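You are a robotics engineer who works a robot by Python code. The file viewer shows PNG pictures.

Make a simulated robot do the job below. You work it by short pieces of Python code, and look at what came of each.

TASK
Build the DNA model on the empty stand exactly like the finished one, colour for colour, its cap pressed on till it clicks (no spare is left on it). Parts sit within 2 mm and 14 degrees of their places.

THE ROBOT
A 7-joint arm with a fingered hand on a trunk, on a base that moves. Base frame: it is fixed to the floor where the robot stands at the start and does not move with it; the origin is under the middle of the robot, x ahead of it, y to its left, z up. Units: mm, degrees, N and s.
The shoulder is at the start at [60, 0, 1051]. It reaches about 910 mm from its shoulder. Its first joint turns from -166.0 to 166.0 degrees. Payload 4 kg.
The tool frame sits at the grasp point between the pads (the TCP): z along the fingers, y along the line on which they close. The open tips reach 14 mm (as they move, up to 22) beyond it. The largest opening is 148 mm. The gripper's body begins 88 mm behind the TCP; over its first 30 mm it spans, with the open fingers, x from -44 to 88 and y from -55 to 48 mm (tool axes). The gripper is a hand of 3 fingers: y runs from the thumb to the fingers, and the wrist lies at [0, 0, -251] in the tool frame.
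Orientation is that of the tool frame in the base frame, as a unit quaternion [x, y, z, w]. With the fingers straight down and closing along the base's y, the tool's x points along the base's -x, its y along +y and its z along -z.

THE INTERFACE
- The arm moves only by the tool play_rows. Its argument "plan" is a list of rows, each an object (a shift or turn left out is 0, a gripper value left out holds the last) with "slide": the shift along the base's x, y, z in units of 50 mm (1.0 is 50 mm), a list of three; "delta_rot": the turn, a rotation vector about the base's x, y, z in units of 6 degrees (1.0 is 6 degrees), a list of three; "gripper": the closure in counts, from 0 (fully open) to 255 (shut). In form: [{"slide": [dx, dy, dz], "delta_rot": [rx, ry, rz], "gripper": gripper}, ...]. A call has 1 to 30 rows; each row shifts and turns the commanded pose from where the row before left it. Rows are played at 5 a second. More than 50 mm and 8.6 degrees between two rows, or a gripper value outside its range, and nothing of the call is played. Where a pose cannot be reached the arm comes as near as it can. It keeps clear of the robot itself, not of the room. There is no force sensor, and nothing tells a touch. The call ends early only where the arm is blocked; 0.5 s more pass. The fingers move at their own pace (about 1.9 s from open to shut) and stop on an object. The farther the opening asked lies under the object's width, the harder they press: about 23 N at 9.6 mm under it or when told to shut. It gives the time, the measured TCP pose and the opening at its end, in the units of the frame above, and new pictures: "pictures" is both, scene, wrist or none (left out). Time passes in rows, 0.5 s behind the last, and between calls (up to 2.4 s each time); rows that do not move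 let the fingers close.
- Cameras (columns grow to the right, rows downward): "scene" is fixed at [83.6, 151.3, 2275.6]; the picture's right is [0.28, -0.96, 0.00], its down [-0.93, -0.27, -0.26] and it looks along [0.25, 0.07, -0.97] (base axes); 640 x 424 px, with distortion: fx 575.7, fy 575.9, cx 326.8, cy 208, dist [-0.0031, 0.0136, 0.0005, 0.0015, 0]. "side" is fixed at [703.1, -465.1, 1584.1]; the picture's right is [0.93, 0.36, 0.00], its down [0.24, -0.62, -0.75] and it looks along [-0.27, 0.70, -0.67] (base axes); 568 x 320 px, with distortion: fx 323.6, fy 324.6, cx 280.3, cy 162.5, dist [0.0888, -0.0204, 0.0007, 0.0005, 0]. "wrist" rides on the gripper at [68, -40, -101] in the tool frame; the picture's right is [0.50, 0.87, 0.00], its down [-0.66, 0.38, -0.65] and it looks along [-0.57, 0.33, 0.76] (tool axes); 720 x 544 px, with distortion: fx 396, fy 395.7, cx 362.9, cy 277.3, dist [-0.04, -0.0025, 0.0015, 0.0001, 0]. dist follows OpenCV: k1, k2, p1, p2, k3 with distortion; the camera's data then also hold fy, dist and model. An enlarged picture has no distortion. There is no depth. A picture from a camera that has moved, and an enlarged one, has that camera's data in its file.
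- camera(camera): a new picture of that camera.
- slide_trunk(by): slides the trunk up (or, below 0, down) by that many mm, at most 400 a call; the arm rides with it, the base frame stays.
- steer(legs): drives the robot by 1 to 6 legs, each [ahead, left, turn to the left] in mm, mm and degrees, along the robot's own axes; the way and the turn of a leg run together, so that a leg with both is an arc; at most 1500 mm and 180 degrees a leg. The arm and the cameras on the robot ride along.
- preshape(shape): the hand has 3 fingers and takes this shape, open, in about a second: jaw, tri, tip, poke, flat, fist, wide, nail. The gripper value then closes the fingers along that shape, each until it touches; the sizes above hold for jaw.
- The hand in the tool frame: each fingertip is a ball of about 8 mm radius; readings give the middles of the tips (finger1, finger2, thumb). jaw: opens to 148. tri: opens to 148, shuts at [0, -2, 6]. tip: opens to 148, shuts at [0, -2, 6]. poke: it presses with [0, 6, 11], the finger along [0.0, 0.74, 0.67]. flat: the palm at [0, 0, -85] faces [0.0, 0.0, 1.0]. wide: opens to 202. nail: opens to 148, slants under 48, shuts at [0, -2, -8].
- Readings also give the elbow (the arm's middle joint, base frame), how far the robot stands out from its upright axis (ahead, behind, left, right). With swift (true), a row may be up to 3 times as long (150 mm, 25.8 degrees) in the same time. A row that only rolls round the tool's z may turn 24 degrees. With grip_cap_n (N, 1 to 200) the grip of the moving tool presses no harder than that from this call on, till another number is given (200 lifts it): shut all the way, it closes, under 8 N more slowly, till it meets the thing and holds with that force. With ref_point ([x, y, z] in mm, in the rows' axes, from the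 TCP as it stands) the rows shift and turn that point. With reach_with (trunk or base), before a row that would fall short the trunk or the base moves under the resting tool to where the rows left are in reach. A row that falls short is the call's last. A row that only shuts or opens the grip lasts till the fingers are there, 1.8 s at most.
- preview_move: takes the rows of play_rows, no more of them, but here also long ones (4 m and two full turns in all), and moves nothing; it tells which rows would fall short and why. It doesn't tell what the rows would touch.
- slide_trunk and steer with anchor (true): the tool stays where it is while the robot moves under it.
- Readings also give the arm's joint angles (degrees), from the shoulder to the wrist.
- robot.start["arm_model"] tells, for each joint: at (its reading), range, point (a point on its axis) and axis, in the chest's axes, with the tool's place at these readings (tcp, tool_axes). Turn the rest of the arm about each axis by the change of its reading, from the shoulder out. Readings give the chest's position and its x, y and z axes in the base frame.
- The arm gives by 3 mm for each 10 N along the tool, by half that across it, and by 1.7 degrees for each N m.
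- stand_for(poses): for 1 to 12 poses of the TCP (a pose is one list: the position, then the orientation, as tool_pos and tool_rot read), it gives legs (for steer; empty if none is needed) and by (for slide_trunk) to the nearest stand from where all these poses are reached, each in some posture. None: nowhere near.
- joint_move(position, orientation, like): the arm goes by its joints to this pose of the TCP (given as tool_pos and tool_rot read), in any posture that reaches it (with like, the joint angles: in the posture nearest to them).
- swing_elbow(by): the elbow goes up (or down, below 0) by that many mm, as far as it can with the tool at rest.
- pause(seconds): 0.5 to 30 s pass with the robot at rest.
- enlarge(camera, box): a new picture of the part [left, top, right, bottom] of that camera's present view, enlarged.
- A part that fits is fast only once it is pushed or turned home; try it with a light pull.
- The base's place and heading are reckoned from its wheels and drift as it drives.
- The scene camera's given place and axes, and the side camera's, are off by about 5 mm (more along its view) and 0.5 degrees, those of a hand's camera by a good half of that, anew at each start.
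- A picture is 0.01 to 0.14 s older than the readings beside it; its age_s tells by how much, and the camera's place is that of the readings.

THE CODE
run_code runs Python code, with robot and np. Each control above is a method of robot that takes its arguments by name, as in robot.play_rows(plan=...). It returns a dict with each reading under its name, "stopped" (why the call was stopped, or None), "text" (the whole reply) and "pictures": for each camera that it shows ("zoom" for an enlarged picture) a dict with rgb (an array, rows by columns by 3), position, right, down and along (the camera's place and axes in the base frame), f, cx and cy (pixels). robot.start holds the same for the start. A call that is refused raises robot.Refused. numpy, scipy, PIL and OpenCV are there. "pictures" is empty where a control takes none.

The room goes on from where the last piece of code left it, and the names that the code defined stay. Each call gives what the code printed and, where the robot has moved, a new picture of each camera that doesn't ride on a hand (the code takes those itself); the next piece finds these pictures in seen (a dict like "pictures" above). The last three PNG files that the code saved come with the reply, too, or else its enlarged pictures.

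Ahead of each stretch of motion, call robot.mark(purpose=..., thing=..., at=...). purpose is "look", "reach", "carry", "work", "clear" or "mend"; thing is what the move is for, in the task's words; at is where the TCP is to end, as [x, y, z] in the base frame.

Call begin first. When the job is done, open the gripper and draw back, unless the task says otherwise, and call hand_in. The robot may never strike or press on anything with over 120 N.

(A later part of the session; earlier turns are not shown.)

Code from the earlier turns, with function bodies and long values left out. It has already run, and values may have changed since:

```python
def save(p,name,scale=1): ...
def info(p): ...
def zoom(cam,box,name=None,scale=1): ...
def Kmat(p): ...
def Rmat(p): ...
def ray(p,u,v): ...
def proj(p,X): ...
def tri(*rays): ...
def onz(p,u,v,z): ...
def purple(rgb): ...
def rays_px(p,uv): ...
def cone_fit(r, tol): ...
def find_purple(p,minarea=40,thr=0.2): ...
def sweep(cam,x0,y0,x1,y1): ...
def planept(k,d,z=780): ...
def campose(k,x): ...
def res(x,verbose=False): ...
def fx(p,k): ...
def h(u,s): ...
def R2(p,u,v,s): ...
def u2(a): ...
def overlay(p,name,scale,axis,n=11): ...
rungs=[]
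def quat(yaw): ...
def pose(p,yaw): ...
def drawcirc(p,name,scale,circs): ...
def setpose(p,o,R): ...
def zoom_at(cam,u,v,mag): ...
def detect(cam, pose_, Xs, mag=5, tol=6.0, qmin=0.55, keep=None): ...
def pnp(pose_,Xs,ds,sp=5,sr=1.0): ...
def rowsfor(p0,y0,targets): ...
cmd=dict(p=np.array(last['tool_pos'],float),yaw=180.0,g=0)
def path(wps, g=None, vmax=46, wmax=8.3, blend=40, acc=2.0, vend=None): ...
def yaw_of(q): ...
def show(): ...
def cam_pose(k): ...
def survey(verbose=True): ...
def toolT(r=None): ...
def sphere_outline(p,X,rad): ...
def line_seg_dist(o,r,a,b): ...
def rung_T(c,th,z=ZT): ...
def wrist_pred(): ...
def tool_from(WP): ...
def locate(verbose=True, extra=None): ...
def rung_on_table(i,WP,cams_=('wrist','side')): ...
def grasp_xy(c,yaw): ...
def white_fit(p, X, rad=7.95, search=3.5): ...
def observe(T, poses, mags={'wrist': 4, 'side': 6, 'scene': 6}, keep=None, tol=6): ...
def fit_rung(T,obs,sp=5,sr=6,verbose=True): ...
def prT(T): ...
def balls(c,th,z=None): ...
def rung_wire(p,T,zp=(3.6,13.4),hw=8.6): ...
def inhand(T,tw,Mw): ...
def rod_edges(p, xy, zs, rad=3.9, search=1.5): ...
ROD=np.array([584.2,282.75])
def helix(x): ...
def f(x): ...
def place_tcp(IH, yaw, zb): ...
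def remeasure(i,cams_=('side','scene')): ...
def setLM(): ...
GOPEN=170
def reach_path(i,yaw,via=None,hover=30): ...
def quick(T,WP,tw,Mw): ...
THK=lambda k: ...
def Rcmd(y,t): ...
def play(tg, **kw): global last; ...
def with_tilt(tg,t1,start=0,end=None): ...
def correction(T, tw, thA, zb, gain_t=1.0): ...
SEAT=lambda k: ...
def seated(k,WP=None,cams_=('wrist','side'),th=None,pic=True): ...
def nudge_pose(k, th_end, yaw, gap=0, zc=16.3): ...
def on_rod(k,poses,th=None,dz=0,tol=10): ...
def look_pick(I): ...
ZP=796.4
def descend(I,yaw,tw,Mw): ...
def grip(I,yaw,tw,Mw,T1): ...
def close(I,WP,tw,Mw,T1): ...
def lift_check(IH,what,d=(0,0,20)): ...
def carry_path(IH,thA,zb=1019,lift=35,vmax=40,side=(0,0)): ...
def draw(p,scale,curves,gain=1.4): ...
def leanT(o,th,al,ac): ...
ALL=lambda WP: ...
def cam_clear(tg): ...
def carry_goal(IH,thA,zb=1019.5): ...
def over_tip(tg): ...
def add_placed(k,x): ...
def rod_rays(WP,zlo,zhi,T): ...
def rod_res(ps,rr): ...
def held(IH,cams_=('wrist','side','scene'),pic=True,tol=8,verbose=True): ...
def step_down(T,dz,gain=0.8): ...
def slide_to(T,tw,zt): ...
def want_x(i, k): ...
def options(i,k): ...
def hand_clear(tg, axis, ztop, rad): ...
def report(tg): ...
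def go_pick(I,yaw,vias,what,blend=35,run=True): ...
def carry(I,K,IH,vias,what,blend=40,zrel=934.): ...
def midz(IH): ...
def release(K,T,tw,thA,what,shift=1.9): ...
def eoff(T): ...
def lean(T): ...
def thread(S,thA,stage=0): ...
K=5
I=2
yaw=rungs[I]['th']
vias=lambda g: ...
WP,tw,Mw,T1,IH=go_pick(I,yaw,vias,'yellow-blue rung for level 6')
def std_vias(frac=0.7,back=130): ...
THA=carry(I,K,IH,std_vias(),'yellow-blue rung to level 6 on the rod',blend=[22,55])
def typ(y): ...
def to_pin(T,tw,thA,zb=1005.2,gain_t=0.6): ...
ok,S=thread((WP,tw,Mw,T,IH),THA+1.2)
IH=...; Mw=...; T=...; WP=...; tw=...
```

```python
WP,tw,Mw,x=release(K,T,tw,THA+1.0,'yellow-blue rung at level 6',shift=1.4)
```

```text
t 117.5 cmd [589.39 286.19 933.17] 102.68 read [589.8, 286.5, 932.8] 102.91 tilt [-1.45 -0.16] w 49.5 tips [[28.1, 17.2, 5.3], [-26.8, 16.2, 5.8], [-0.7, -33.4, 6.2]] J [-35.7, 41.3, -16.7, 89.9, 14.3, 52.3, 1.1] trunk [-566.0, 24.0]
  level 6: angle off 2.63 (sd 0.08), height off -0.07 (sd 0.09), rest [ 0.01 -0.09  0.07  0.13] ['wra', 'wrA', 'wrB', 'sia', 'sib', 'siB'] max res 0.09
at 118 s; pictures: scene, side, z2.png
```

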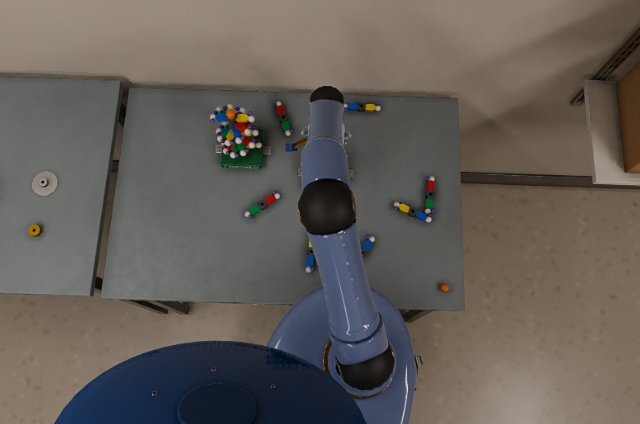

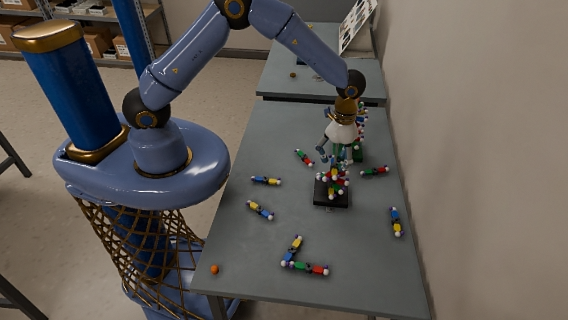

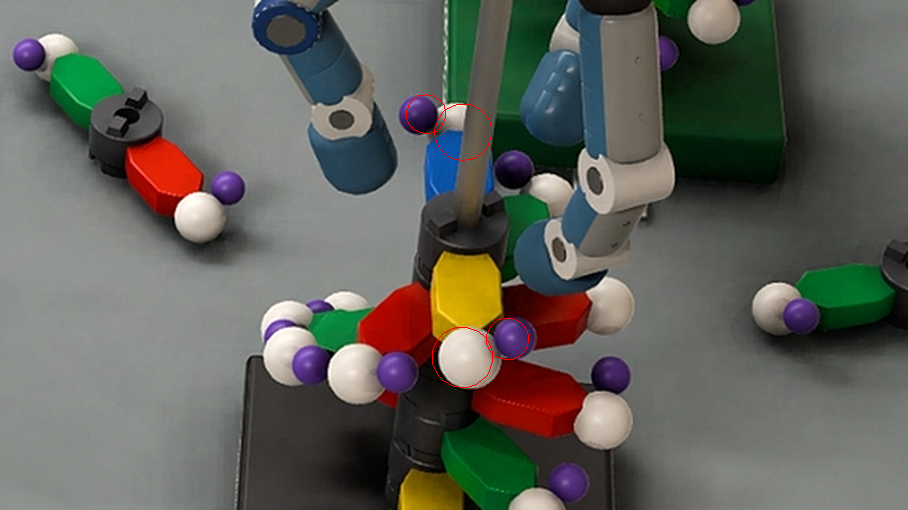

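```python
add_placed(5,x); remeasure(11); remeasure(12); setLM()
K=6; I=11; yaw=rungs[I]['th']+180; p0=cmd['p'].copy(); OFF=np.array([0,-1.5,1.0])
vias=lambda g:[(p0+[4,-4,26],cmd['yaw']),(p0+np.r_[80*u2(-50),30],cmd['yaw']+8),(g+[4,25,60],yaw-9)]
go_pick(I,yaw,vias,'',blend=[16,35,35],run=False)
WP,tw,Mw,T1,IH=go_pick(I,yaw,vias,'red-green rung for level 7',blend=[16,35,35])
```

```text
rung 11 [599.74  -5.23   7.6 ] n 8 max res 0.26
rung 12 [540.15  28.3   80.59] n 8 max res 0.12
rows 14 gaps: rod 8.9 stack -0.6 finished 107.4
rows 14 gaps: rod 8.9 stack -0.6 finished 107.4
t 120.7 cmd [599.3   -0.46 822.4 ] 187.6 read [598.9, 1.1, 820.3] -172.2 tilt [0. 0.] w 49.8 tips [[27.4, 16.5, 6.8], [-26.8, 16.2, 5.8], [-0.7, -33.4, 6.2]] J [10.2, 48.7, 1.5, 99.1, -2.0, 32.1, -105.1] trunk [-566.0, 24.0]
landmarks ['r5a', 'r11a', 'r11b', 'r12b', 'r12a'] rms 0.014 sd [0.15 0.12 0.15 0.05 0.06 0.02] 
 tool world [599.39  -0.24 821.07] -read [ 0.49 -1.34  0.77] -cmd [ 0.09  0.22 -1.33] rot [ 0.1  -0.08 -0.16]
 fit [('wrist', 'a', np.float64(0.97), 0.01), ('wrist', 'A', np.float64(0.57), 0.05), ('wrist', 'b', np.float64(0.92), 0.02), ('wrist', 'B', np.float64(0.43), 0.02), ('side', 'a', np.float64(1.0), 0.03), ('side', 'A', np.float64(0.74), 0.11), ('side', 'b', np.float64(0.76), 0.06), ('side', 'B', np.float64(0.4), 0.11)] 
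  sd [0.08 0.15 0.16 0.55 0.22 0.06]
  bottom [599.72  -5.17 781.19] yaw 7.58 lean xy [ 0.08 -0.2 ] lean along/across 0.05 -0.21
  in hand: mid [ 0.37 -5.   31.37] yaw 0.05 axis lean [-0.15 -0.13]
  moved by [-0.02  0.06 -0.01] n 8
at 121 s; pictures: scene, side, z1.png
```

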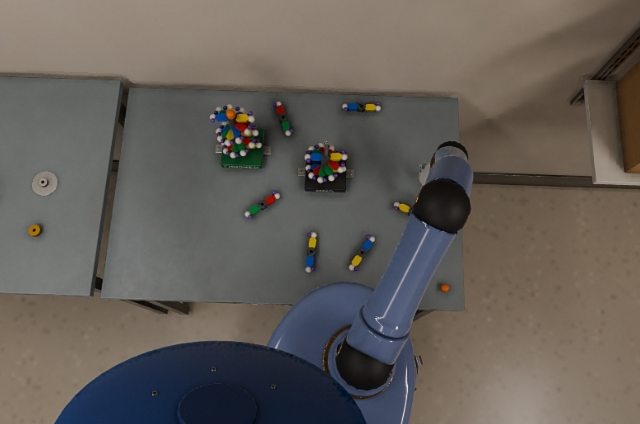

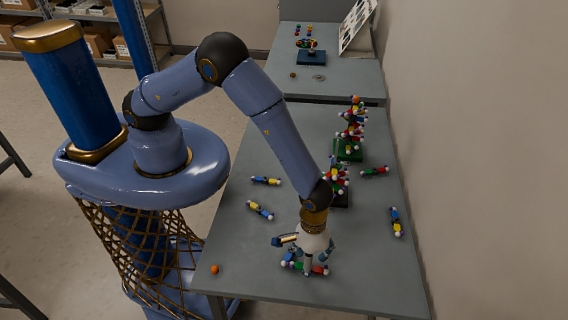

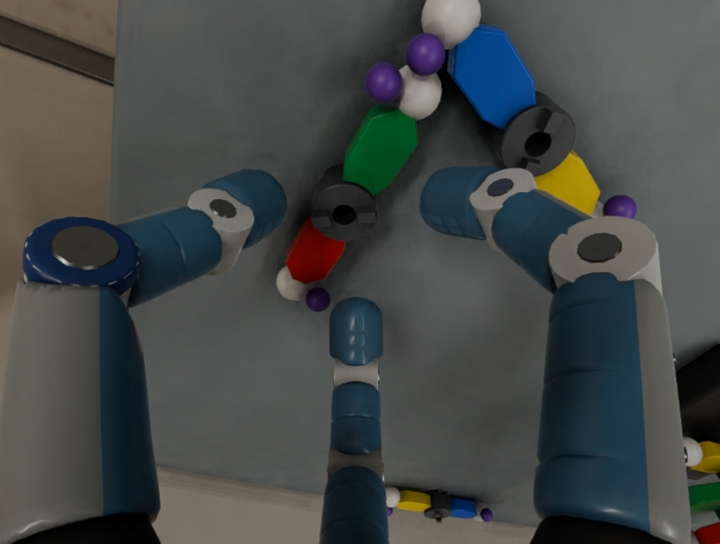

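```python
def descend(I,yaw,tw,Mw):
    goal=np.r_[grasp_xy(rungs[I]['c'],yaw),ZP]; off=tw-cmd['p']; off=np.array([0.5,0.5,0.3])*off+np.array([0.5,0.5,0.7])*np.r_[OFF[:2],0.9]
    ye=(yaw-np.degrees(np.arctan2(Mw[1,0],Mw[0,0]))+180)%360-180
    return path([(goal-off,cmd['yaw']+0.7*ye)],vmax=12,acc=1.0),goal
DY=4.0
WP,tw,Mw,T2,IH=grip(I,yaw,tw,Mw,T1)
```

```text
t 121.9 cmd [599.17  -0.62 796.17] 187.57 read [597.8, -0.0, 794.1] -172.55 tilt [0.11 0.01] w 49.8 tips [[27.4, 16.5, 6.8], [-26.8, 16.2, 5.8], [-0.7, -33.4, 6.2]] J [10.3, 52.0, 1.5, 98.4, -2.3, 29.6, -104.8] trunk [-566.0, 24.0]
landmarks ['p0a', 'r11a', 'r11b', 'r12b', 'r12a'] rms 0.019 sd [0.15 0.07 0.17 0.03 0.07 0.02] 
 tool world [598.59  -0.87 795.95] -read [ 0.79 -0.87  1.85] -cmd [-0.58 -0.25 -0.22] rot [-0.02  0.    0.03]
  in hand: mid [-0.56 -4.44  6.27] yaw -0.09 axis lean [-0.16 -0.23]
t 123.8 cmd [599.17  -0.62 796.17] 187.57 read [597.9, -0.0, 794.4] -172.55 tilt [0.11 0.01] w 26.9 tips [[14.0, 9.6, 4.2], [-13.9, 10.0, 5.0], [-0.1, -23.4, 6.2]] J [10.3, 51.9, 1.5, 98.4, -2.3, 29.6, -104.8] trunk [-566.0, 24.0]
  n 4  bottom [601.33  -5.7  781.57] yaw 9.92 lean xy [ 0.58 -2.71] lean along/across 0.10 -2.77
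  in hand: mid [-2.11 -5.56  5.9 ] yaw -2.43 axis lean [-0.33 -2.79]
at 124 s; pictures: scene, side, z1.png
```

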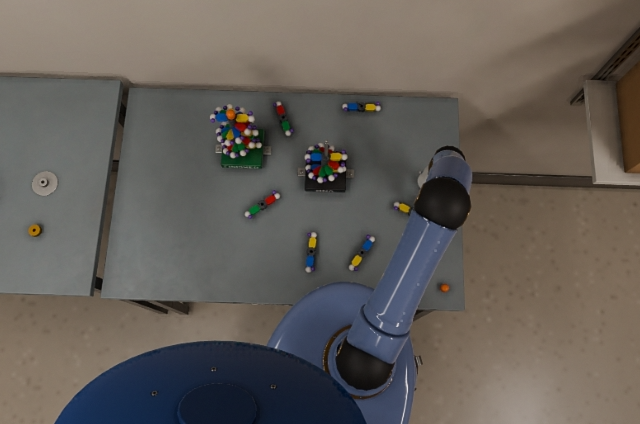

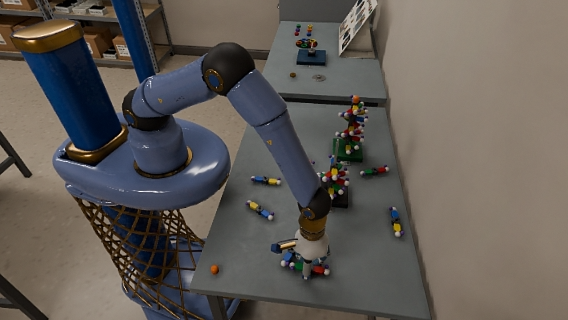

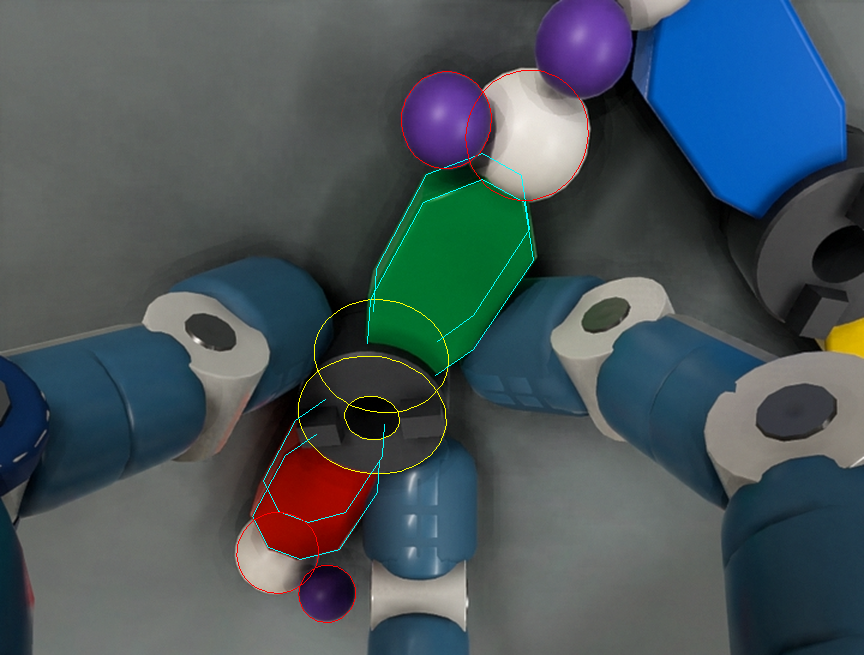

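```python
p0=cmd['p'].copy(); y0=cmd['yaw']
THA=want_x(I,K); goal,yaw,t=carry_goal(IH,THA)
first=[(p0+[4,1.5,2],y0,None),(p0+[9,4,12],y0,None)]
sv=dict(cmd); cmd['p']=first[-1][0]
tg=path([(p0+[11,8,50],y0-1),(np.r_[594,155,goal[2]+14],y0+0.7*(yaw-y0)),(goal,yaw)],blend=[22,55],vmax=40,wmax=8.1); cmd.update(sv)
tg=with_tilt(first+tg,t,start=4); print('yaw',yaw,t,'over tip',over_tip(tg)); report(tg); assert over_tip(tg)>3
robot.mark(purpose='carry',thing='red-green rung to level 7 on the rod',at=[float(goal[0]),float(goal[1]),932.])
play(tg); show()
remeasure(12); setLM()
WP,tw,Mw,T,IH=held(IH)
```

```text
yaw 137.87510780018607 [-2.29  1.63] over tip 3.9
rows 15 gaps: rod 6.8 stack 98.5 finished 122.5
t 127.2 cmd [ 586.73  289.41 1032.21] 137.88 read [587.5, 290.3, 1031.3] 137.55 tilt [-1.96 -2.19] w 26.3 tips [[14.0, 9.6, 4.2], [-13.9, 10.0, 5.0], [-0.1, -23.4, 6.2]] J [-30.2, 33.4, -6.9, 83.2, 2.8, 66.3, -24.6] trunk [-566.0, 24.0]
rung 12 [540.11  28.22  80.08] n 8 max res 0.12
  landmarks 15 cam shift [-0.08 -0.02 -0.03] rod edges 22 med 0.02 ['wra 0.01', 'wrA 0.06', 'wrb 0.01', 'wrB 0.10', 'sia 0.07', 'siA 0.11', 'scB 0.67'] 
  sd [0.14 0.18 0.24 0.65 0.39 0.05] tool [ 586.15  289.91 1032.22] -cmd [-0.58  0.49  0.01]
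  bottom [ 584.52  283.86 1017.29] yaw -39.37 lean xy [-0.51 -0.27] lean along/across -0.22 -0.53
  in hand: mid [-2.82 -5.31  6.72] yaw -2.91 axis lean [ 0.09 -3.5 ]
  hole off rod: bottom [0.32 1.11] at 3.5 [0.28 1.09] top [0.16 1.03]
at 127 s; pictures: scene, side, z1.png
```

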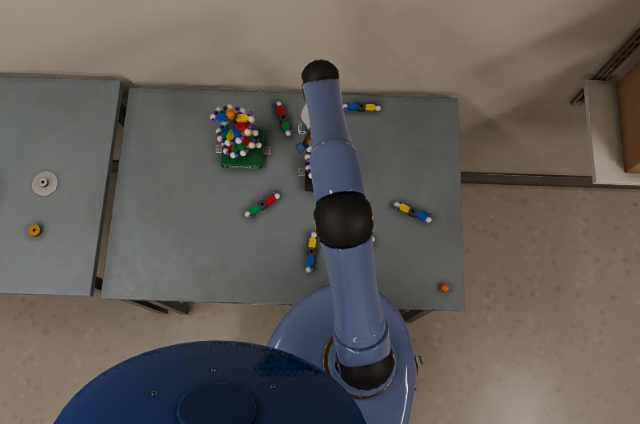

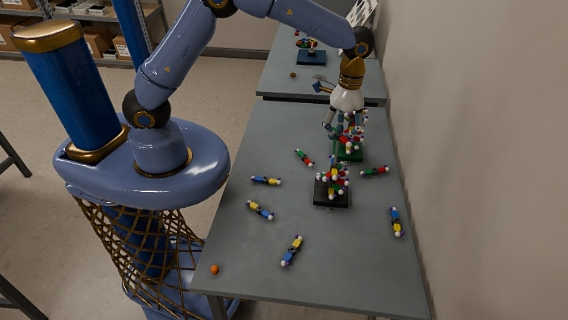

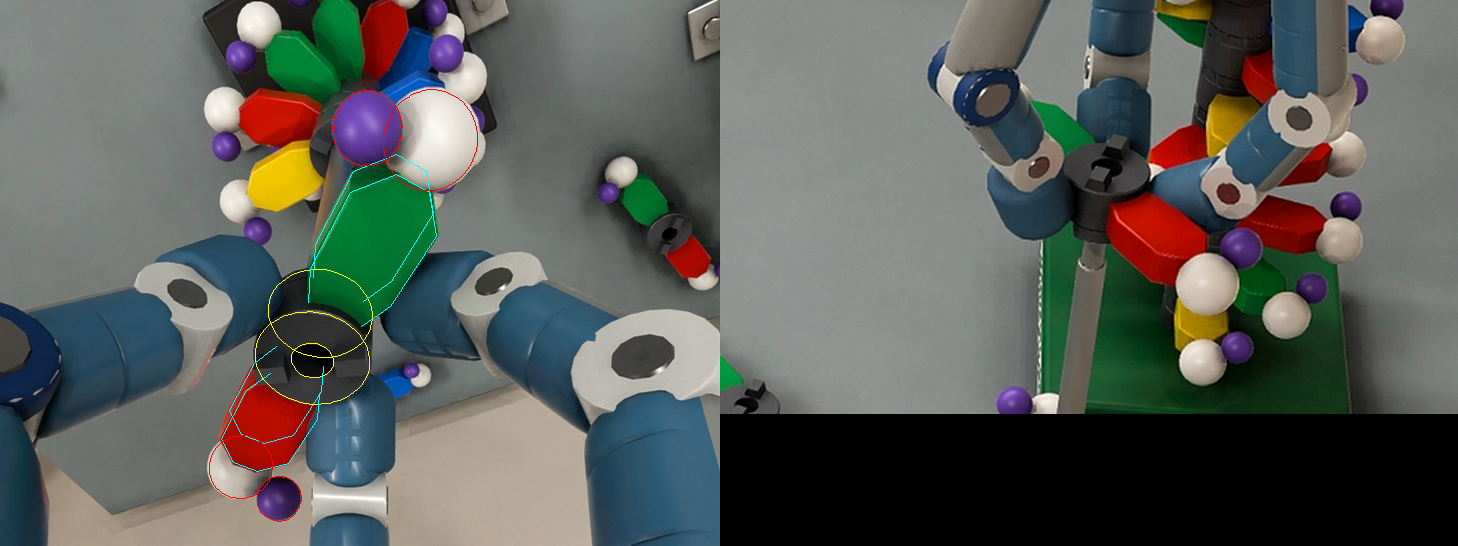

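```python
def thread(S,thA,stage=0):
    WP,tw,Mw,T,IH=S
    if stage==0:
        to_pin(T,tw,thA,zb=1005.4); WP,tw,Mw,T,IH=held(IH)
    for it in range(3):
        if eoff(T)<0.46: break
        if lean(T)>3.5 or T[0][2]>1008: print('CHECK: on the tip'); return False,(WP,tw,Mw,T,IH)
        step_down(T,max(0,T[0][2]-1004.5),gain=0.5); WP,tw,Mw,T,IH=held(IH)
    if eoff(T)>0.55 or lean(T)>3: print('CHECK: not centred'); return False,(WP,tw,Mw,T,IH)
    for zt in (999.8,995.0):
        z0=midz(IH); step_down(T,T[0][2]-zt,gain=0.45); WP,tw,Mw,T,IH=held(IH)
        if T[0][2]>zt+1.6 or z0-midz(IH)>1.2 or lean(T)>4.2: print('CHECK: caught?'); return False,(WP,tw,Mw,T,IH)
    return True,(WP,tw,Mw,T,IH)
ok,S=thread((WP,tw,Mw,T,IH),THA+1.2); WP,tw,Mw,T,IH=S
if ok: slide_to(T,tw,934.0); WP,tw,Mw,T,IH=held(IH)
```

```text
trim [ -0.51  -0.27 -12.29] 0.87 [-0.16  0.31]
t 128.3 cmd [ 586.21  289.15 1019.92] 138.75 read [585.9, 289.7, 1019.2] 138.78 tilt [-1.93 -2.21] w 26.3 tips [[14.0, 9.6, 4.2], [-13.9, 10.0, 5.0], [-0.1, -23.4, 6.2]] J [-29.9, 34.1, -6.6, 84.1, 2.7, 64.6, -25.7] trunk [-566.0, 24.0]
  landmarks 14 cam shift [-0.   -0.11  0.04] rod edges 21 med 0.02 ['wra 0.01', 'wrA 0.04', 'wrb 0.00', 'wrB 0.04', 'sia 0.13', 'siA 0.07'] 
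  sd [0.13 0.17 0.25 0.62 0.36 0.05] tool [ 586.46  289.51 1020.28] -cmd [0.24 0.36 0.37]
  bottom [ 584.59  283.5  1005.89] yaw -38.27 lean xy [-0.01 -0.27] lean along/across 0.16 -0.21
  in hand: mid [-2.58 -5.47  6.18] yaw -2.98 axis lean [-0.24 -3.14]
  hole off rod: bottom [0.39 0.75] at 3.5 [0.39 0.73] top [0.39 0.67]
t 129.0 cmd [ 586.02  288.78 1018.52] 138.75 read [586.2, 290.0, 1018.7] 138.78 tilt [-1.93 -2.21] w 26.3 tips [[14.0, 9.6, 4.2], [-13.9, 10.0, 5.0], [-0.1, -23.4, 6.2]] J [-29.8, 34.0, -6.6, 84.4, 2.7, 64.4, -25.7] trunk [-566.0, 24.0]
  landmarks 16 cam shift [-0.03  0.06 -0.03] rod edges 16 med 0.03 ['wra 0.01', 'wrA 0.03', 'wrb 0.01', 'wrB 0.05', 'sia 0.05', 'siA 0.07'] 
  sd [0.13 0.17 0.25 0.63 0.37 0.05] tool [ 586.02  288.47 1019.77] -cmd [ 0.   -0.31  1.25]
  bottom [ 584.21  282.41 1005.24] yaw -38.29 lean xy [-0.04 -0.15] lean along/across 0.06 -0.14
  in hand: mid [-2.64 -5.45  6.31] yaw -2.96 axis lean [-0.12 -3.06]
  hole off rod: bottom [ 0.01 -0.34] at 3.5 [ 0.01 -0.35] top [-0.   -0.39]
t 129.8 cmd [ 586.01  288.93 1013.08] 138.75 read [586.0, 290.2, 1012.4] 138.78 tilt [-1.93 -2.21] w 26.3 tips [[14.0, 9.6, 4.2], [-13.9, 10.0, 5.0], [-0.1, -23.4, 6.2]] J [-29.8, 34.5, -6.5, 84.7, 2.8, 63.7, -25.7] trunk [-566.0, 24.0]
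  landmarks 14 cam shift [ 0.04 -0.04  0.07] rod edges 20 med 0.06 ['wra 0.01', 'wrA 0.06', 'wrb 0.00', 'wrB 0.03', 'sia 0.16', 'siA 0.05'] 
  sd [0.14 0.18 0.26 0.65 0.38 0.05] tool [ 586.37  288.96 1014.23] -cmd [0.36 0.02 1.15]
  bottom [584.5  282.94 999.84] yaw -38.26 lean xy [ 0.03 -0.26] lean along/across 0.18 -0.19
  in hand: mid [-2.58 -5.47  6.18] yaw -2.98 axis lean [-0.23 -3.13]
  hole off rod: bottom [0.3  0.19] at 3.5 [0.3  0.18] top [0.31 0.12]
t 130.5 cmd [ 585.88  288.85 1008.24] 138.75 read [587.7, 290.0, 1007.7] 138.78 tilt [-1.93 -2.21] w 26.3 tips [[14.0, 9.6, 4.2], [-13.8, 9.7, 3.8], [-0.1, -23.4, 6.2]] J [-29.8, 34.8, -6.5, 84.9, 2.8, 63.1, -25.7] trunk [-566.0, 24.0]
  landmarks 14 cam shift [-0.01 -0.03  0.04] rod edges 19 med 0.04 ['wra 0.01', 'wrA 0.04', 'wrb 0.00', 'wrB 0.02', 'sia 0.17', 'siA 0.01'] 
  sd [0.14 0.18 0.27 0.64 0.37 0.05] tool [ 586.55  289.23 1009.67] -cmd [0.67 0.38 1.44]
  bottom [584.52 283.09 995.42] yaw -38.25 lean xy [ 0.19 -0.12] lean along/across 0.23 0.03
  in hand: mid [-2.55 -5.65  6.06] yaw -3.00 axis lean [-0.28 -2.9 ]
  hole off rod: bottom [0.32 0.34] at 3.5 [0.33 0.33] top [0.37 0.3 ]
t 132.2 cmd [585.7  288.69 932.56] 138.75 read [587.4, 289.0, 932.6] 138.78 tilt [-1.93 -2.21] w 26.2 tips [[13.5, 9.0, 5.2], [-13.8, 9.7, 3.8], [-0.1, -23.4, 6.2]] J [-29.2, 41.0, -5.6, 88.8, 3.1, 53.0, -25.8] trunk [-566.0, 24.0]
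  landmarks 10 cam shift [-0.09  0.   -0.06] rod edges 0 med 0.00 ['wrA 0.03', 'wrb 0.02', 'wrB 0.04', 'sia 0.03', 'siA 0.03', 'siB 5.75'] 
  sd [0.18 0.17 0.24 0.64 0.53 0.11] tool [585.8  288.47 933.2 ] -cmd [ 0.1  -0.22  0.64]
  bottom [584.05 282.48 918.82] yaw -37.67 lean xy [-0.26 -0.59] lean along/across 0.16 -0.62
  in hand: mid [-2.65 -5.45  6.17] yaw -3.58 axis lean [-0.26 -3.55]
  hole off rod: bottom [-0.15 -0.27] at 3.5 [-0.17 -0.31] top [-0.23 -0.44]
at 132 s; pictures: scene, side, z1.png
```

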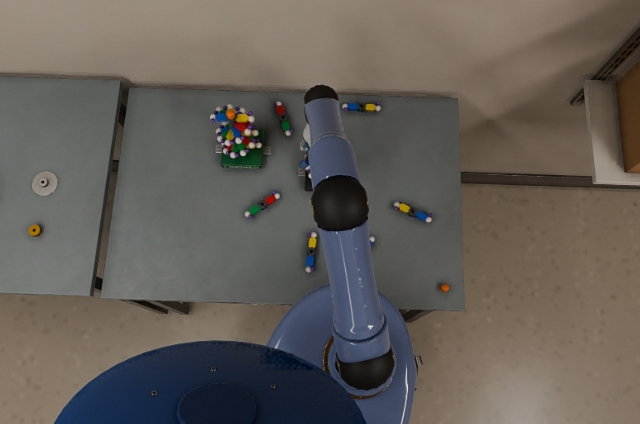

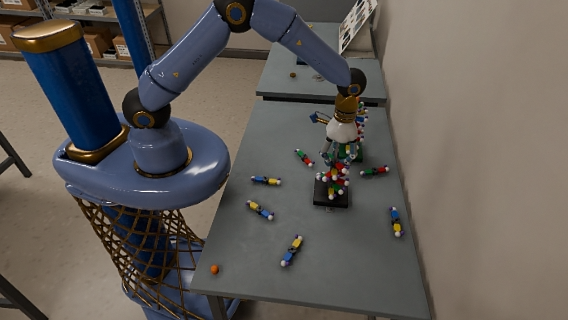

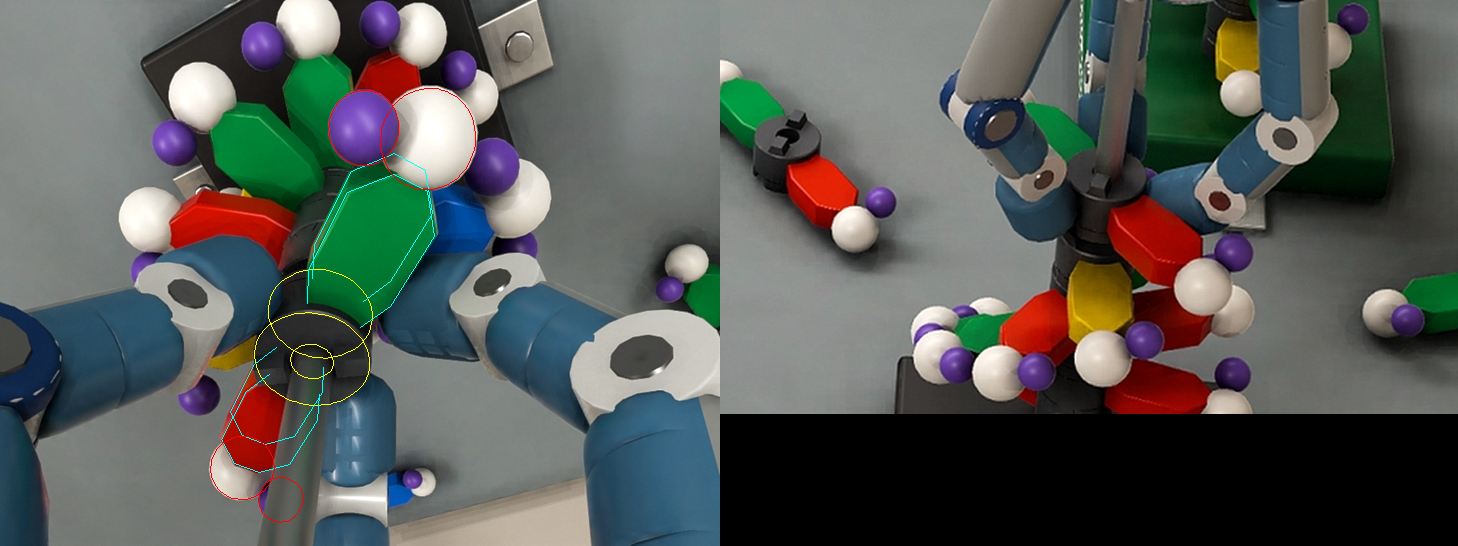

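```python
WP,tw,Mw,x=release(K,T,tw,THA+0.8,'red-green rung at level 7',shift=0.9)
```

```text
t 133.7 cmd [586.42 289.33 932.56] 137.52 read [587.5, 290.5, 932.2] 137.81 tilt [-1.86 -2.6 ] w 49.5 tips [[26.9, 15.5, 6.2], [-26.6, 15.5, 5.9], [-0.3, -32.8, 5.9]] J [-29.8, 41.3, -6.0, 88.4, 2.9, 53.3, -24.4] trunk [-566.0, 24.0]
  level 7: angle off 1.62 (sd 0.11), height off -0.12 (sd 0.20), rest [-0.02 -0.02  0.04  0.24] ['wra', 'wrA', 'wrB', 'sib', 'siB'] max res 0.06
at 134 s; pictures: scene, side, z2.png
```

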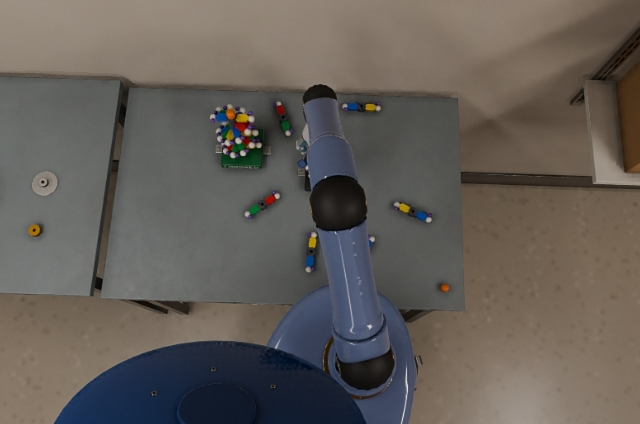

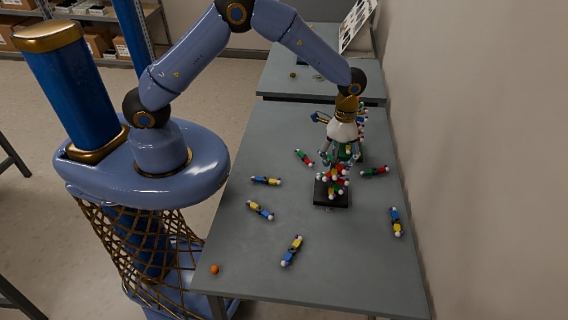

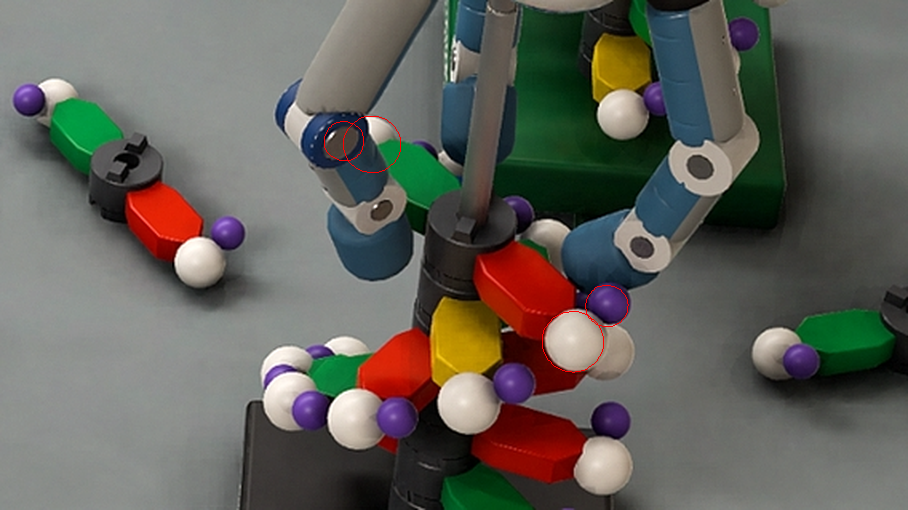

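```python
add_placed(6,x); DY=3.6; DX=-0.3
def exit_vias(K,az,to,yaw,rise=None):
    p0=cmd['p'].copy(); y0=cmd['yaw']; rise=SEAT(K)+21+16+14-p0[2]
    return lambda g:[(p0+[0,0,rise+6],y0),(p0+np.r_[85*u2(az),rise+6],y0+0.08*(yaw-y0)),(g+np.r_[to,62],y0+0.9*(yaw-y0))]
vias=exit_vias(K,230,[0,25],rungs[12]['th'])
K=7; I=12; yaw=rungs[I]['th']; OFF=np.array([0,-1.0,0.8])
def exit_gap(tg):  # gap to the stack, leaving out the first rise
    sv=dict(cmd); i=next(i for i,q in enumerate(tg) if np.linalg.norm(q[0][:2]-sv['p'][:2])>2); cmd.update(p=tg[max(i-1,0)][0],yaw=tg[max(i-1,0)][1]); report(tg[i:]); cmd.update(sv)
goal=np.r_[grasp_xy(rungs[I]['c'],yaw),ZP+27]-OFF
exit_gap(path(vias(goal)+[(goal,yaw)],blend=[14,35,35]))
```

```text
rows 11 gaps: rod 13.3 stack -1.3 finished 112.7
at 134 s; pictures: none, as the robot has not moved
```

```python
tg=path(vias(goal)+[(goal,yaw)],blend=[14,35,35]); sv=dict(cmd); top=SEAT(6)+21
for q in tg:
    print(q[0],round(q[1]),hand_clear([q],ROD,top,55)); cmd.update(p=q[0],yaw=q[1])
cmd.update(sv)
```

```text
[586.42 289.33 949.41] 138 -10.5
[574.77 275.45 970.25] 137 -1.3
[548.1  242.89 969.89] 134 19.1
[534.19 206.45 960.7 ] 128 13.3
[534.98 177.92 947.05] 120 14.1
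[536.89 150.36 933.24] 113 21.5
[538.8  122.8  919.43] 105 32.9
[540.7   95.23 905.61] 97 50.6
[542.54  67.47 889.36] 90 72.7
[543.59  42.45 857.24] 83 101.4
[543.6   32.38 832.72] 81 108.0
[543.6  28.3 822.6] 80 111.5
at 134 s; pictures: none, as the robot has not moved
```

```python
def go_next(Kprev,I,yaw,az,to,what,run=True,extra=None):
    p0=cmd['p'].copy(); y0=cmd['yaw']; zc=SEAT(Kprev)+21+16+7
    first=[(p0+[0,0,(zc-p0[2])*f],y0,GOPEN) for f in (0.35,1.0)]
    goal=np.r_[grasp_xy(rungs[I]['c'],yaw),ZP+27]-OFF
    sv=dict(cmd); cmd['p']=first[-1][0]
    v=[(np.r_[p0[:2]+88*u2(az),zc+16],y0+0.08*(yaw-y0))]+(extra(y0,zc) if extra else [])+[(goal+np.r_[to,62],y0+0.92*(yaw-y0))]
    tg=path(v+[(goal,yaw)],blend=35,g=GOPEN,wmax=8.1,acc=1.6); report(tg); cmd.update(sv)
    tg=with_tilt(first+tg,[0,0],start=2,end=8)
    if run:
        robot.mark(purpose='reach',thing=what,at=[float(goal[0]),float(goal[1]),ZP])
        play(tg); show(); return look_pick(I)
    return tg
WP,tw,Mw,T1,IH=go_next(6,I,yaw,230,[0,25],'yellow-blue rung for level 8')
```

```text
rows 11 gaps: rod 13.3 stack 6.5 finished 112.7
t 136.9 cmd [543.6  28.3 822.6] 80.08 read [545.3, 29.0, 821.8] 80.18 tilt [-0.07  0.09] w 50.1 tips [[28.0, 16.7, 5.7], [-26.4, 16.0, 6.1], [-0.3, -32.8, 5.9]] J [-5.4, 43.9, -14.3, 112.8, 23.0, 26.0, -16.1] trunk [-566.0, 24.0]
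landmarks ['r12a', 'r12b'] rms 0.014 sd [0.31 0.23 0.36 0.12 0.13 0.07] 
 tool world [543.8   26.82 822.53] -read [-1.5  -2.18  0.73] -cmd [ 0.2  -1.48 -0.07] rot [-0.03  0.04 -0.1 ]
 fit [('wrist', 'a', np.float64(1.0), 0.01), ('wrist', 'A', np.float64(0.6), 0.03), ('wrist', 'b', np.float64(0.83), 0.03), ('wrist', 'B', np.float64(0.58), 0.04), ('side', 'b', np.float64(0.96), 0.03), ('side', 'B', np.float64(0.79), 0.28)] 
  sd [0.14 0.12 0.23 0.24 0.54 0.06]
  bottom [540.16  28.25 781.19] yaw 80.07 lean xy [-0.22 -0.14] lean along/across -0.18 0.20
  in hand: mid [ 0.73 -3.79 32.85] yaw 0.01 axis lean [-0.14 -0.32]
  moved by [ 0.05  0.03 -0.01] n 6
at 137 s; pictures: scene, side, z1.png
```

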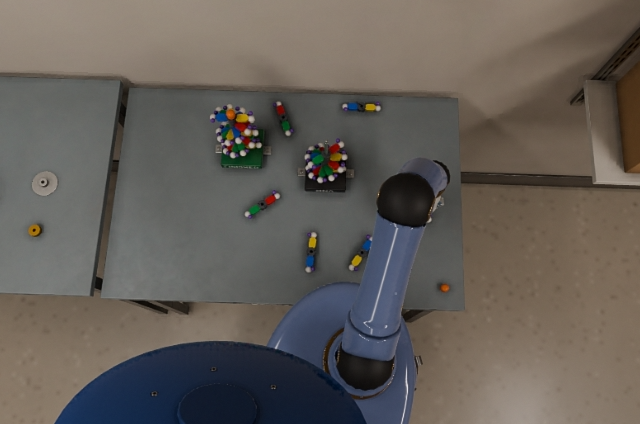

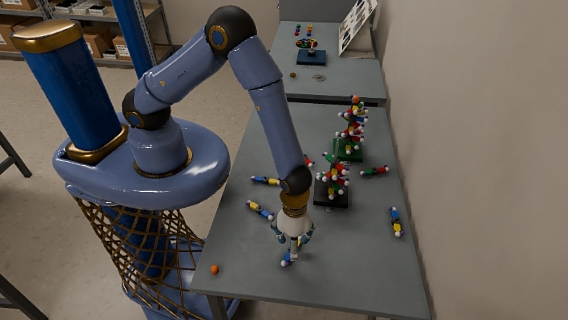

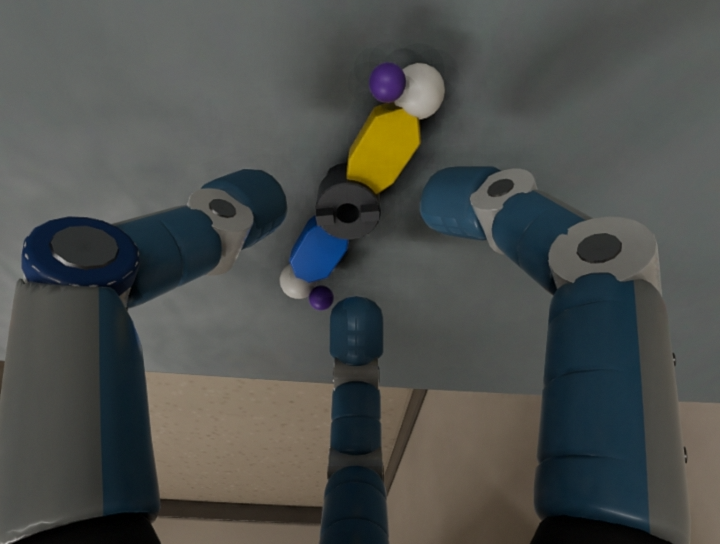

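```python
WP,tw,Mw,T2,IH=grip(I,yaw,tw,Mw,T1)
```

```text
t 137.9 cmd [543.5   28.54 795.79] 80.08 read [545.6, 29.6, 796.0] 80.18 tilt [-0.07  0.09] w 50.1 tips [[28.0, 16.7, 5.7], [-26.4, 16.0, 6.1], [-0.3, -32.8, 5.9]] J [-4.2, 47.7, -12.5, 111.7, 23.9, 23.2, -16.7] trunk [-566.0, 24.0]
landmarks ['r12a'] rms 0.007 sd [0.26 0.31 0.65 0.13 0.12 0.12] 
 tool world [545.31  28.18 795.72] -read [-0.29 -1.42 -0.28] -cmd [ 1.8  -0.37 -0.07] rot [ 0.04  0.03 -0.  ]
  in hand: mid [-0.85 -5.1   6.03] yaw 0.11 axis lean [-0.07 -0.32]
t 140.2 cmd [543.5   28.54 795.79] 80.08 read [545.3, 29.6, 796.1] 80.18 tilt [-0.07  0.09] w 25.0 tips [[15.4, 9.4, 4.5], [-11.8, 9.1, 6.2], [-0.7, -23.6, 5.8]] J [-4.1, 47.7, -12.5, 111.7, 23.9, 23.2, -16.7] trunk [-566.0, 24.0]
  n 4  bottom [539.45  29.89 780.76] yaw 83.20 lean xy [-2.08 -0.4 ] lean along/across -0.65 2.02
  in hand: mid [ 0.57 -6.34  6.48] yaw -3.02 axis lean [-0.64 -2.11]
at 140 s; pictures: scene, side, z1.png
```

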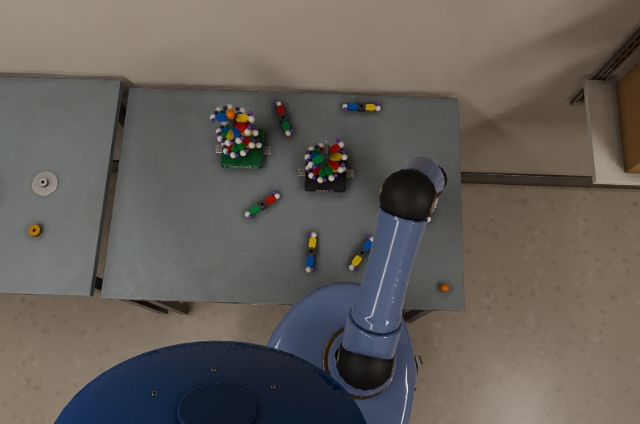

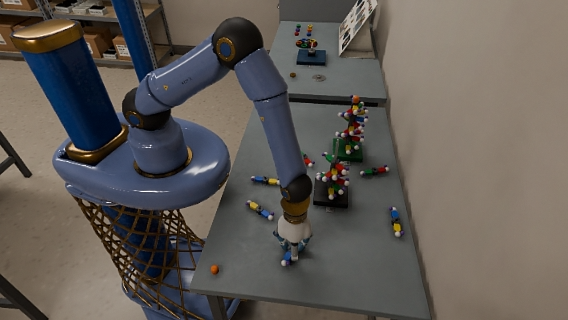

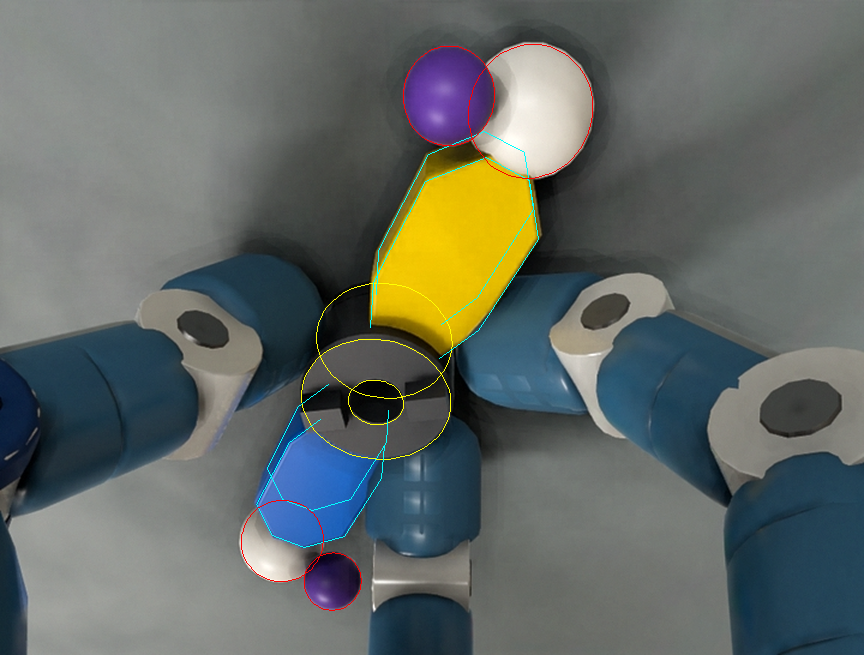

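```python
print(I,K,IH, cmd)
THA=carry(I,K,IH,std_vias(),'yellow-blue rung to level 8 on the rod',blend=[22,55])
WP,tw,Mw,T,IH=held(IH)
print(THA,tw,T,IH)
```

```text
12 7 (array([ 0.66, -6.03, 14.97]), array([[ 1.  , -0.05, -0.01],
       [-0.05, -1.  , -0.04],
       [-0.01,  0.04, -1.  ]])) {'p': array([543.5 ,  28.54, 795.79]), 'yaw': np.float64(80.07551480208488), 'g': 255, 'tilt': array([0., 0.])}
yaw 173.3 tilt [-2.17 -0.39] over tip 4.5
rows 15 gaps: rod 15.8 stack 76.9 finished 142.8
t 143.7 cmd [ 585.66  290.13 1032.85] 173.29 read [587.1, 292.6, 1031.9] 173.36 tilt [ 0.35 -1.86] w 24.5 tips [[14.7, 7.7, 5.2], [-11.3, 8.6, 5.4], [-0.7, -23.6, 5.8]] J [-25.2, 31.7, 1.4, 85.3, -2.9, 63.8, -55.7] trunk [-566.0, 24.0]
  landmarks 15 cam shift [-0.01  0.32  0.09] rod edges 20 med 0.02 ['wra 0.00', 'wrA 0.06', 'wrb 0.01', 'wrB 0.01', 'sia 0.03', 'sib 0.35', 'siB 0.09'] 
  sd [0.08 0.23 0.1  0.84 0.17 0.06] tool [ 585.63  292.55 1034.18] -cmd [-0.03  2.42  1.33]
  bottom [ 584.45  286.03 1018.97] yaw 176.31 lean xy [-0.55 -1.11] lean along/across 0.47 1.15
  in hand: mid [ 0.53 -6.54  6.94] yaw -2.97 axis lean [-0.08 -3.19]
  hole off rod: bottom [0.25 3.28] at 3.5 [0.22 3.21] top [0.09 2.95]
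176.3 [ 585.63  292.55 1034.18] (array([ 584.45,  286.03, 1018.97]), array([[-1.  , -0.06, -0.01],
       [ 0.06, -1.  , -0.02],
       [-0.01, -0.02,  1.  ]])) (array([ 0.55, -6.07, 15.43]), array([[ 1.  , -0.05, -0.  ],
       [-0.05, -1.  , -0.06],
       [ 0.  ,  0.06, -1.  ]]))
at 144 s; pictures: scene, side, z1.png
```

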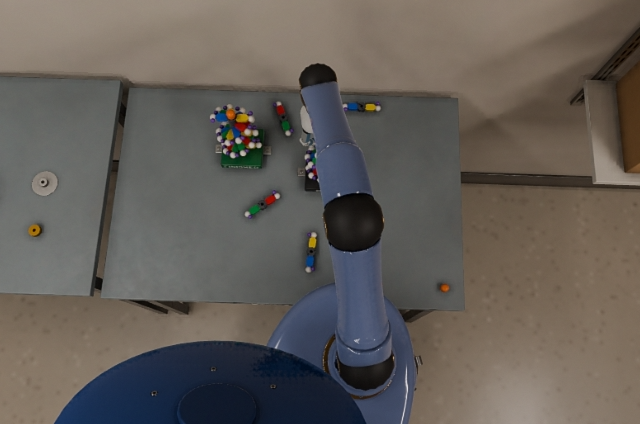

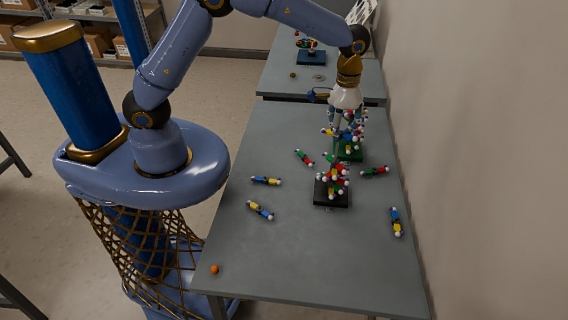

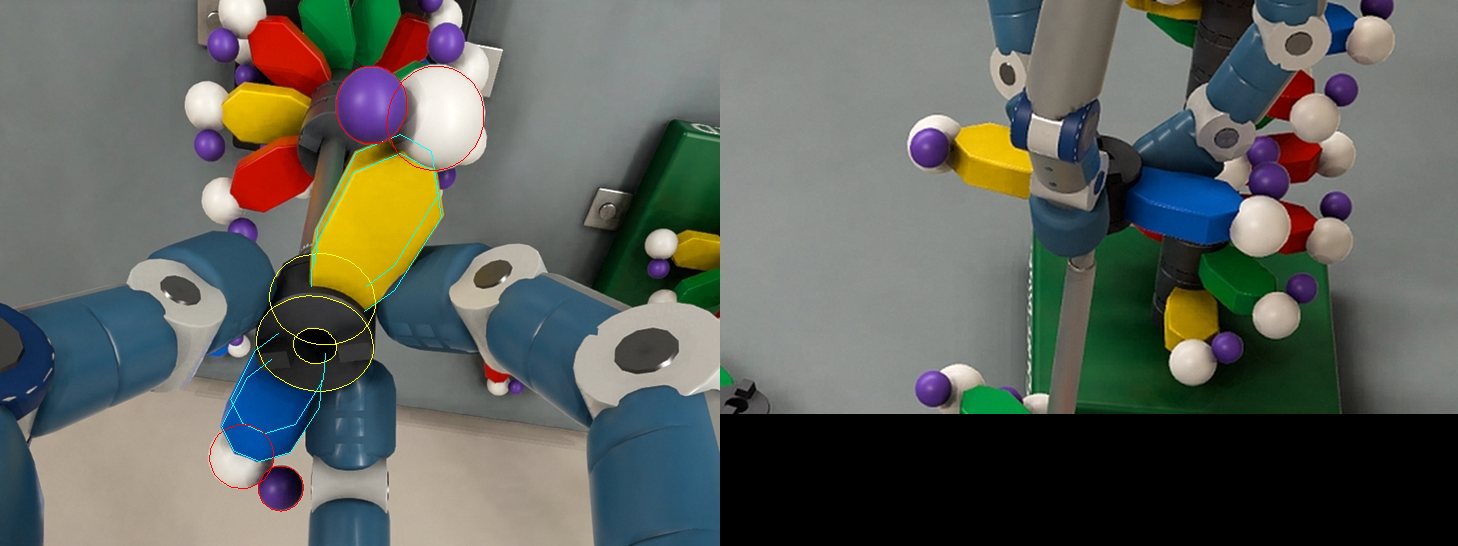

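```python
ok,S=thread((WP,tw,Mw,T,IH),THA+0.8); WP,tw,Mw,T,IH=S
print(ok,tw,T,cmd)
```

```text
trim [  0.21  -1.3  -13.18] 0.79 [-0.67  0.33]
t 144.8 cmd [ 585.87  288.83 1019.67] 174.08 read [586.5, 290.2, 1019.3] 173.93 tilt [ 0.08 -2.76] w 24.5 tips [[14.7, 7.7, 5.2], [-11.3, 8.6, 5.4], [-0.7, -23.6, 5.8]] J [-25.2, 32.9, 1.3, 85.7, -3.6, 62.7, -55.9] trunk [-566.0, 24.0]
  landmarks 19 cam shift [-0.06  0.38  0.06] rod edges 15 med 0.13 ['wra 0.01', 'wrA 0.06', 'wrb 0.02', 'wrB 0.04', 'sia 0.08', 'siA 0.31', 'sib 0.01', 'siB 0.16'] 
  sd [0.08 0.19 0.1  0.7  0.16 0.06] tool [ 586.47  289.79 1020.81] -cmd [0.6  0.96 1.14]
  bottom [ 585.36  282.99 1005.56] yaw 176.82 lean xy [-0.41 -0.03] lean along/across 0.40 0.05
  in hand: mid [ 0.47 -6.54  7.08] yaw -2.96 axis lean [ 0.07 -2.92]
  hole off rod: bottom [1.16 0.24] at 3.5 [1.14 0.24] top [1.04 0.23]
t 145.3 cmd [ 585.29  288.71 1018.61] 174.08 read [586.1, 290.2, 1019.3] 173.93 tilt [ 0.08 -2.76] w 24.5 tips [[14.7, 7.7, 5.2], [-11.3, 8.6, 5.4], [-0.7, -23.6, 5.8]] J [-25.2, 32.8, 1.3, 86.1, -3.6, 62.4, -55.9] trunk [-566.0, 24.0]
  landmarks 19 cam shift [0.08 0.51 0.2 ] rod edges 14 med 0.09 ['wra 0.02', 'wrA 0.04', 'wrb 0.00', 'wrB 0.06', 'sia 0.07', 'siA 0.31', 'sib 0.10', 'siB 0.14'] 
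  sd [0.08 0.19 0.11 0.7  0.16 0.06] tool [ 585.7   289.75 1019.46] -cmd [0.4  1.04 0.85]
  bottom [ 584.61  282.95 1004.22] yaw 176.82 lean xy [-0.41  0.05] lean along/across 0.41 -0.02
  in hand: mid [ 0.45 -6.54  7.07] yaw -2.95 axis lean [ 0.09 -2.85]
  hole off rod: bottom [0.41 0.2 ] at 3.5 [0.38 0.2 ] top [0.29 0.21]
t 146.2 cmd [ 585.12  288.62 1014.19] 174.08 read [586.2, 290.3, 1014.6] 173.93 tilt [ 0.08 -2.76] w 24.6 tips [[14.7, 7.7, 5.2], [-11.3, 8.6, 5.4], [-0.7, -23.6, 5.8]] J [-25.2, 33.0, 1.3, 86.6, -3.6, 61.7, -55.9] trunk [-566.0, 24.0]
  landmarks 21 cam shift [0.07 0.42 0.2 ] rod edges 8 med 0.39 ['wra 0.01', 'wrA 0.02', 'wrb 0.01', 'wrB 0.06', 'sia 0.03', 'sib 0.10', 'siB 0.21'] 
  sd [0.08 0.2  0.1  0.72 0.16 0.06] tool [ 585.29  288.7  1015.05] -cmd [0.17 0.08 0.86]
  bottom [584.27 282.02 999.72] yaw 176.60 lean xy [-0.51 -0.09] lean along/across 0.51 0.12
  in hand: mid [ 0.41 -6.43  7.15] yaw -2.72 axis lean [ 0.19 -2.99]
  hole off rod: bottom [ 0.07 -0.73] at 3.5 [ 0.04 -0.74] top [-0.08 -0.76]
t 147.1 cmd [ 585.1   288.95 1009.47] 174.08 read [585.6, 290.6, 1009.8] 173.93 tilt [ 0.08 -2.76] w 24.6 tips [[14.7, 7.7, 5.2], [-11.3, 8.6, 5.4], [-0.7, -23.6, 5.8]] J [-25.3, 33.5, 1.3, 86.7, -3.7, 61.1, -55.7] trunk [-566.0, 24.0]
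  landmarks 18 cam shift [0.06 0.34 0.1 ] rod edges 15 med 0.08 ['wra 0.03', 'wrA 0.04', 'wrb 0.01', 'wrB 0.03', 'sia 0.06', 'siA 0.24', 'sib 0.19', 'siB 0.23'] 
  sd [0.09 0.18 0.1  0.65 0.14 0.06] tool [ 585.41  289.98 1010.41] -cmd [0.32 1.03 0.94]
  bottom [584.36 283.1  995.13] yaw 176.59 lean xy [-0.48  0.4 ] lean along/across 0.51 -0.37
  in hand: mid [ 0.42 -6.56  7.11] yaw -2.72 axis lean [ 0.21 -2.5 ]
  hole off rod: bottom [0.16 0.35] at 3.5 [0.13 0.37] top [0.02 0.47]
True [ 585.41  289.98 1010.41] (array([584.36, 283.1 , 995.13]), array([[-1.  , -0.06, -0.01],
       [ 0.06, -1.  ,  0.01],
       [-0.01,  0.01,  1.  ]])) {'p': array([ 585.1 ,  288.95, 1009.47]), 'yaw': np.float64(174.08178113807705), 'g': 255, 'tilt': array([-2.84, -0.07])}
at 147 s; pictures: scene, side, z1.png
```

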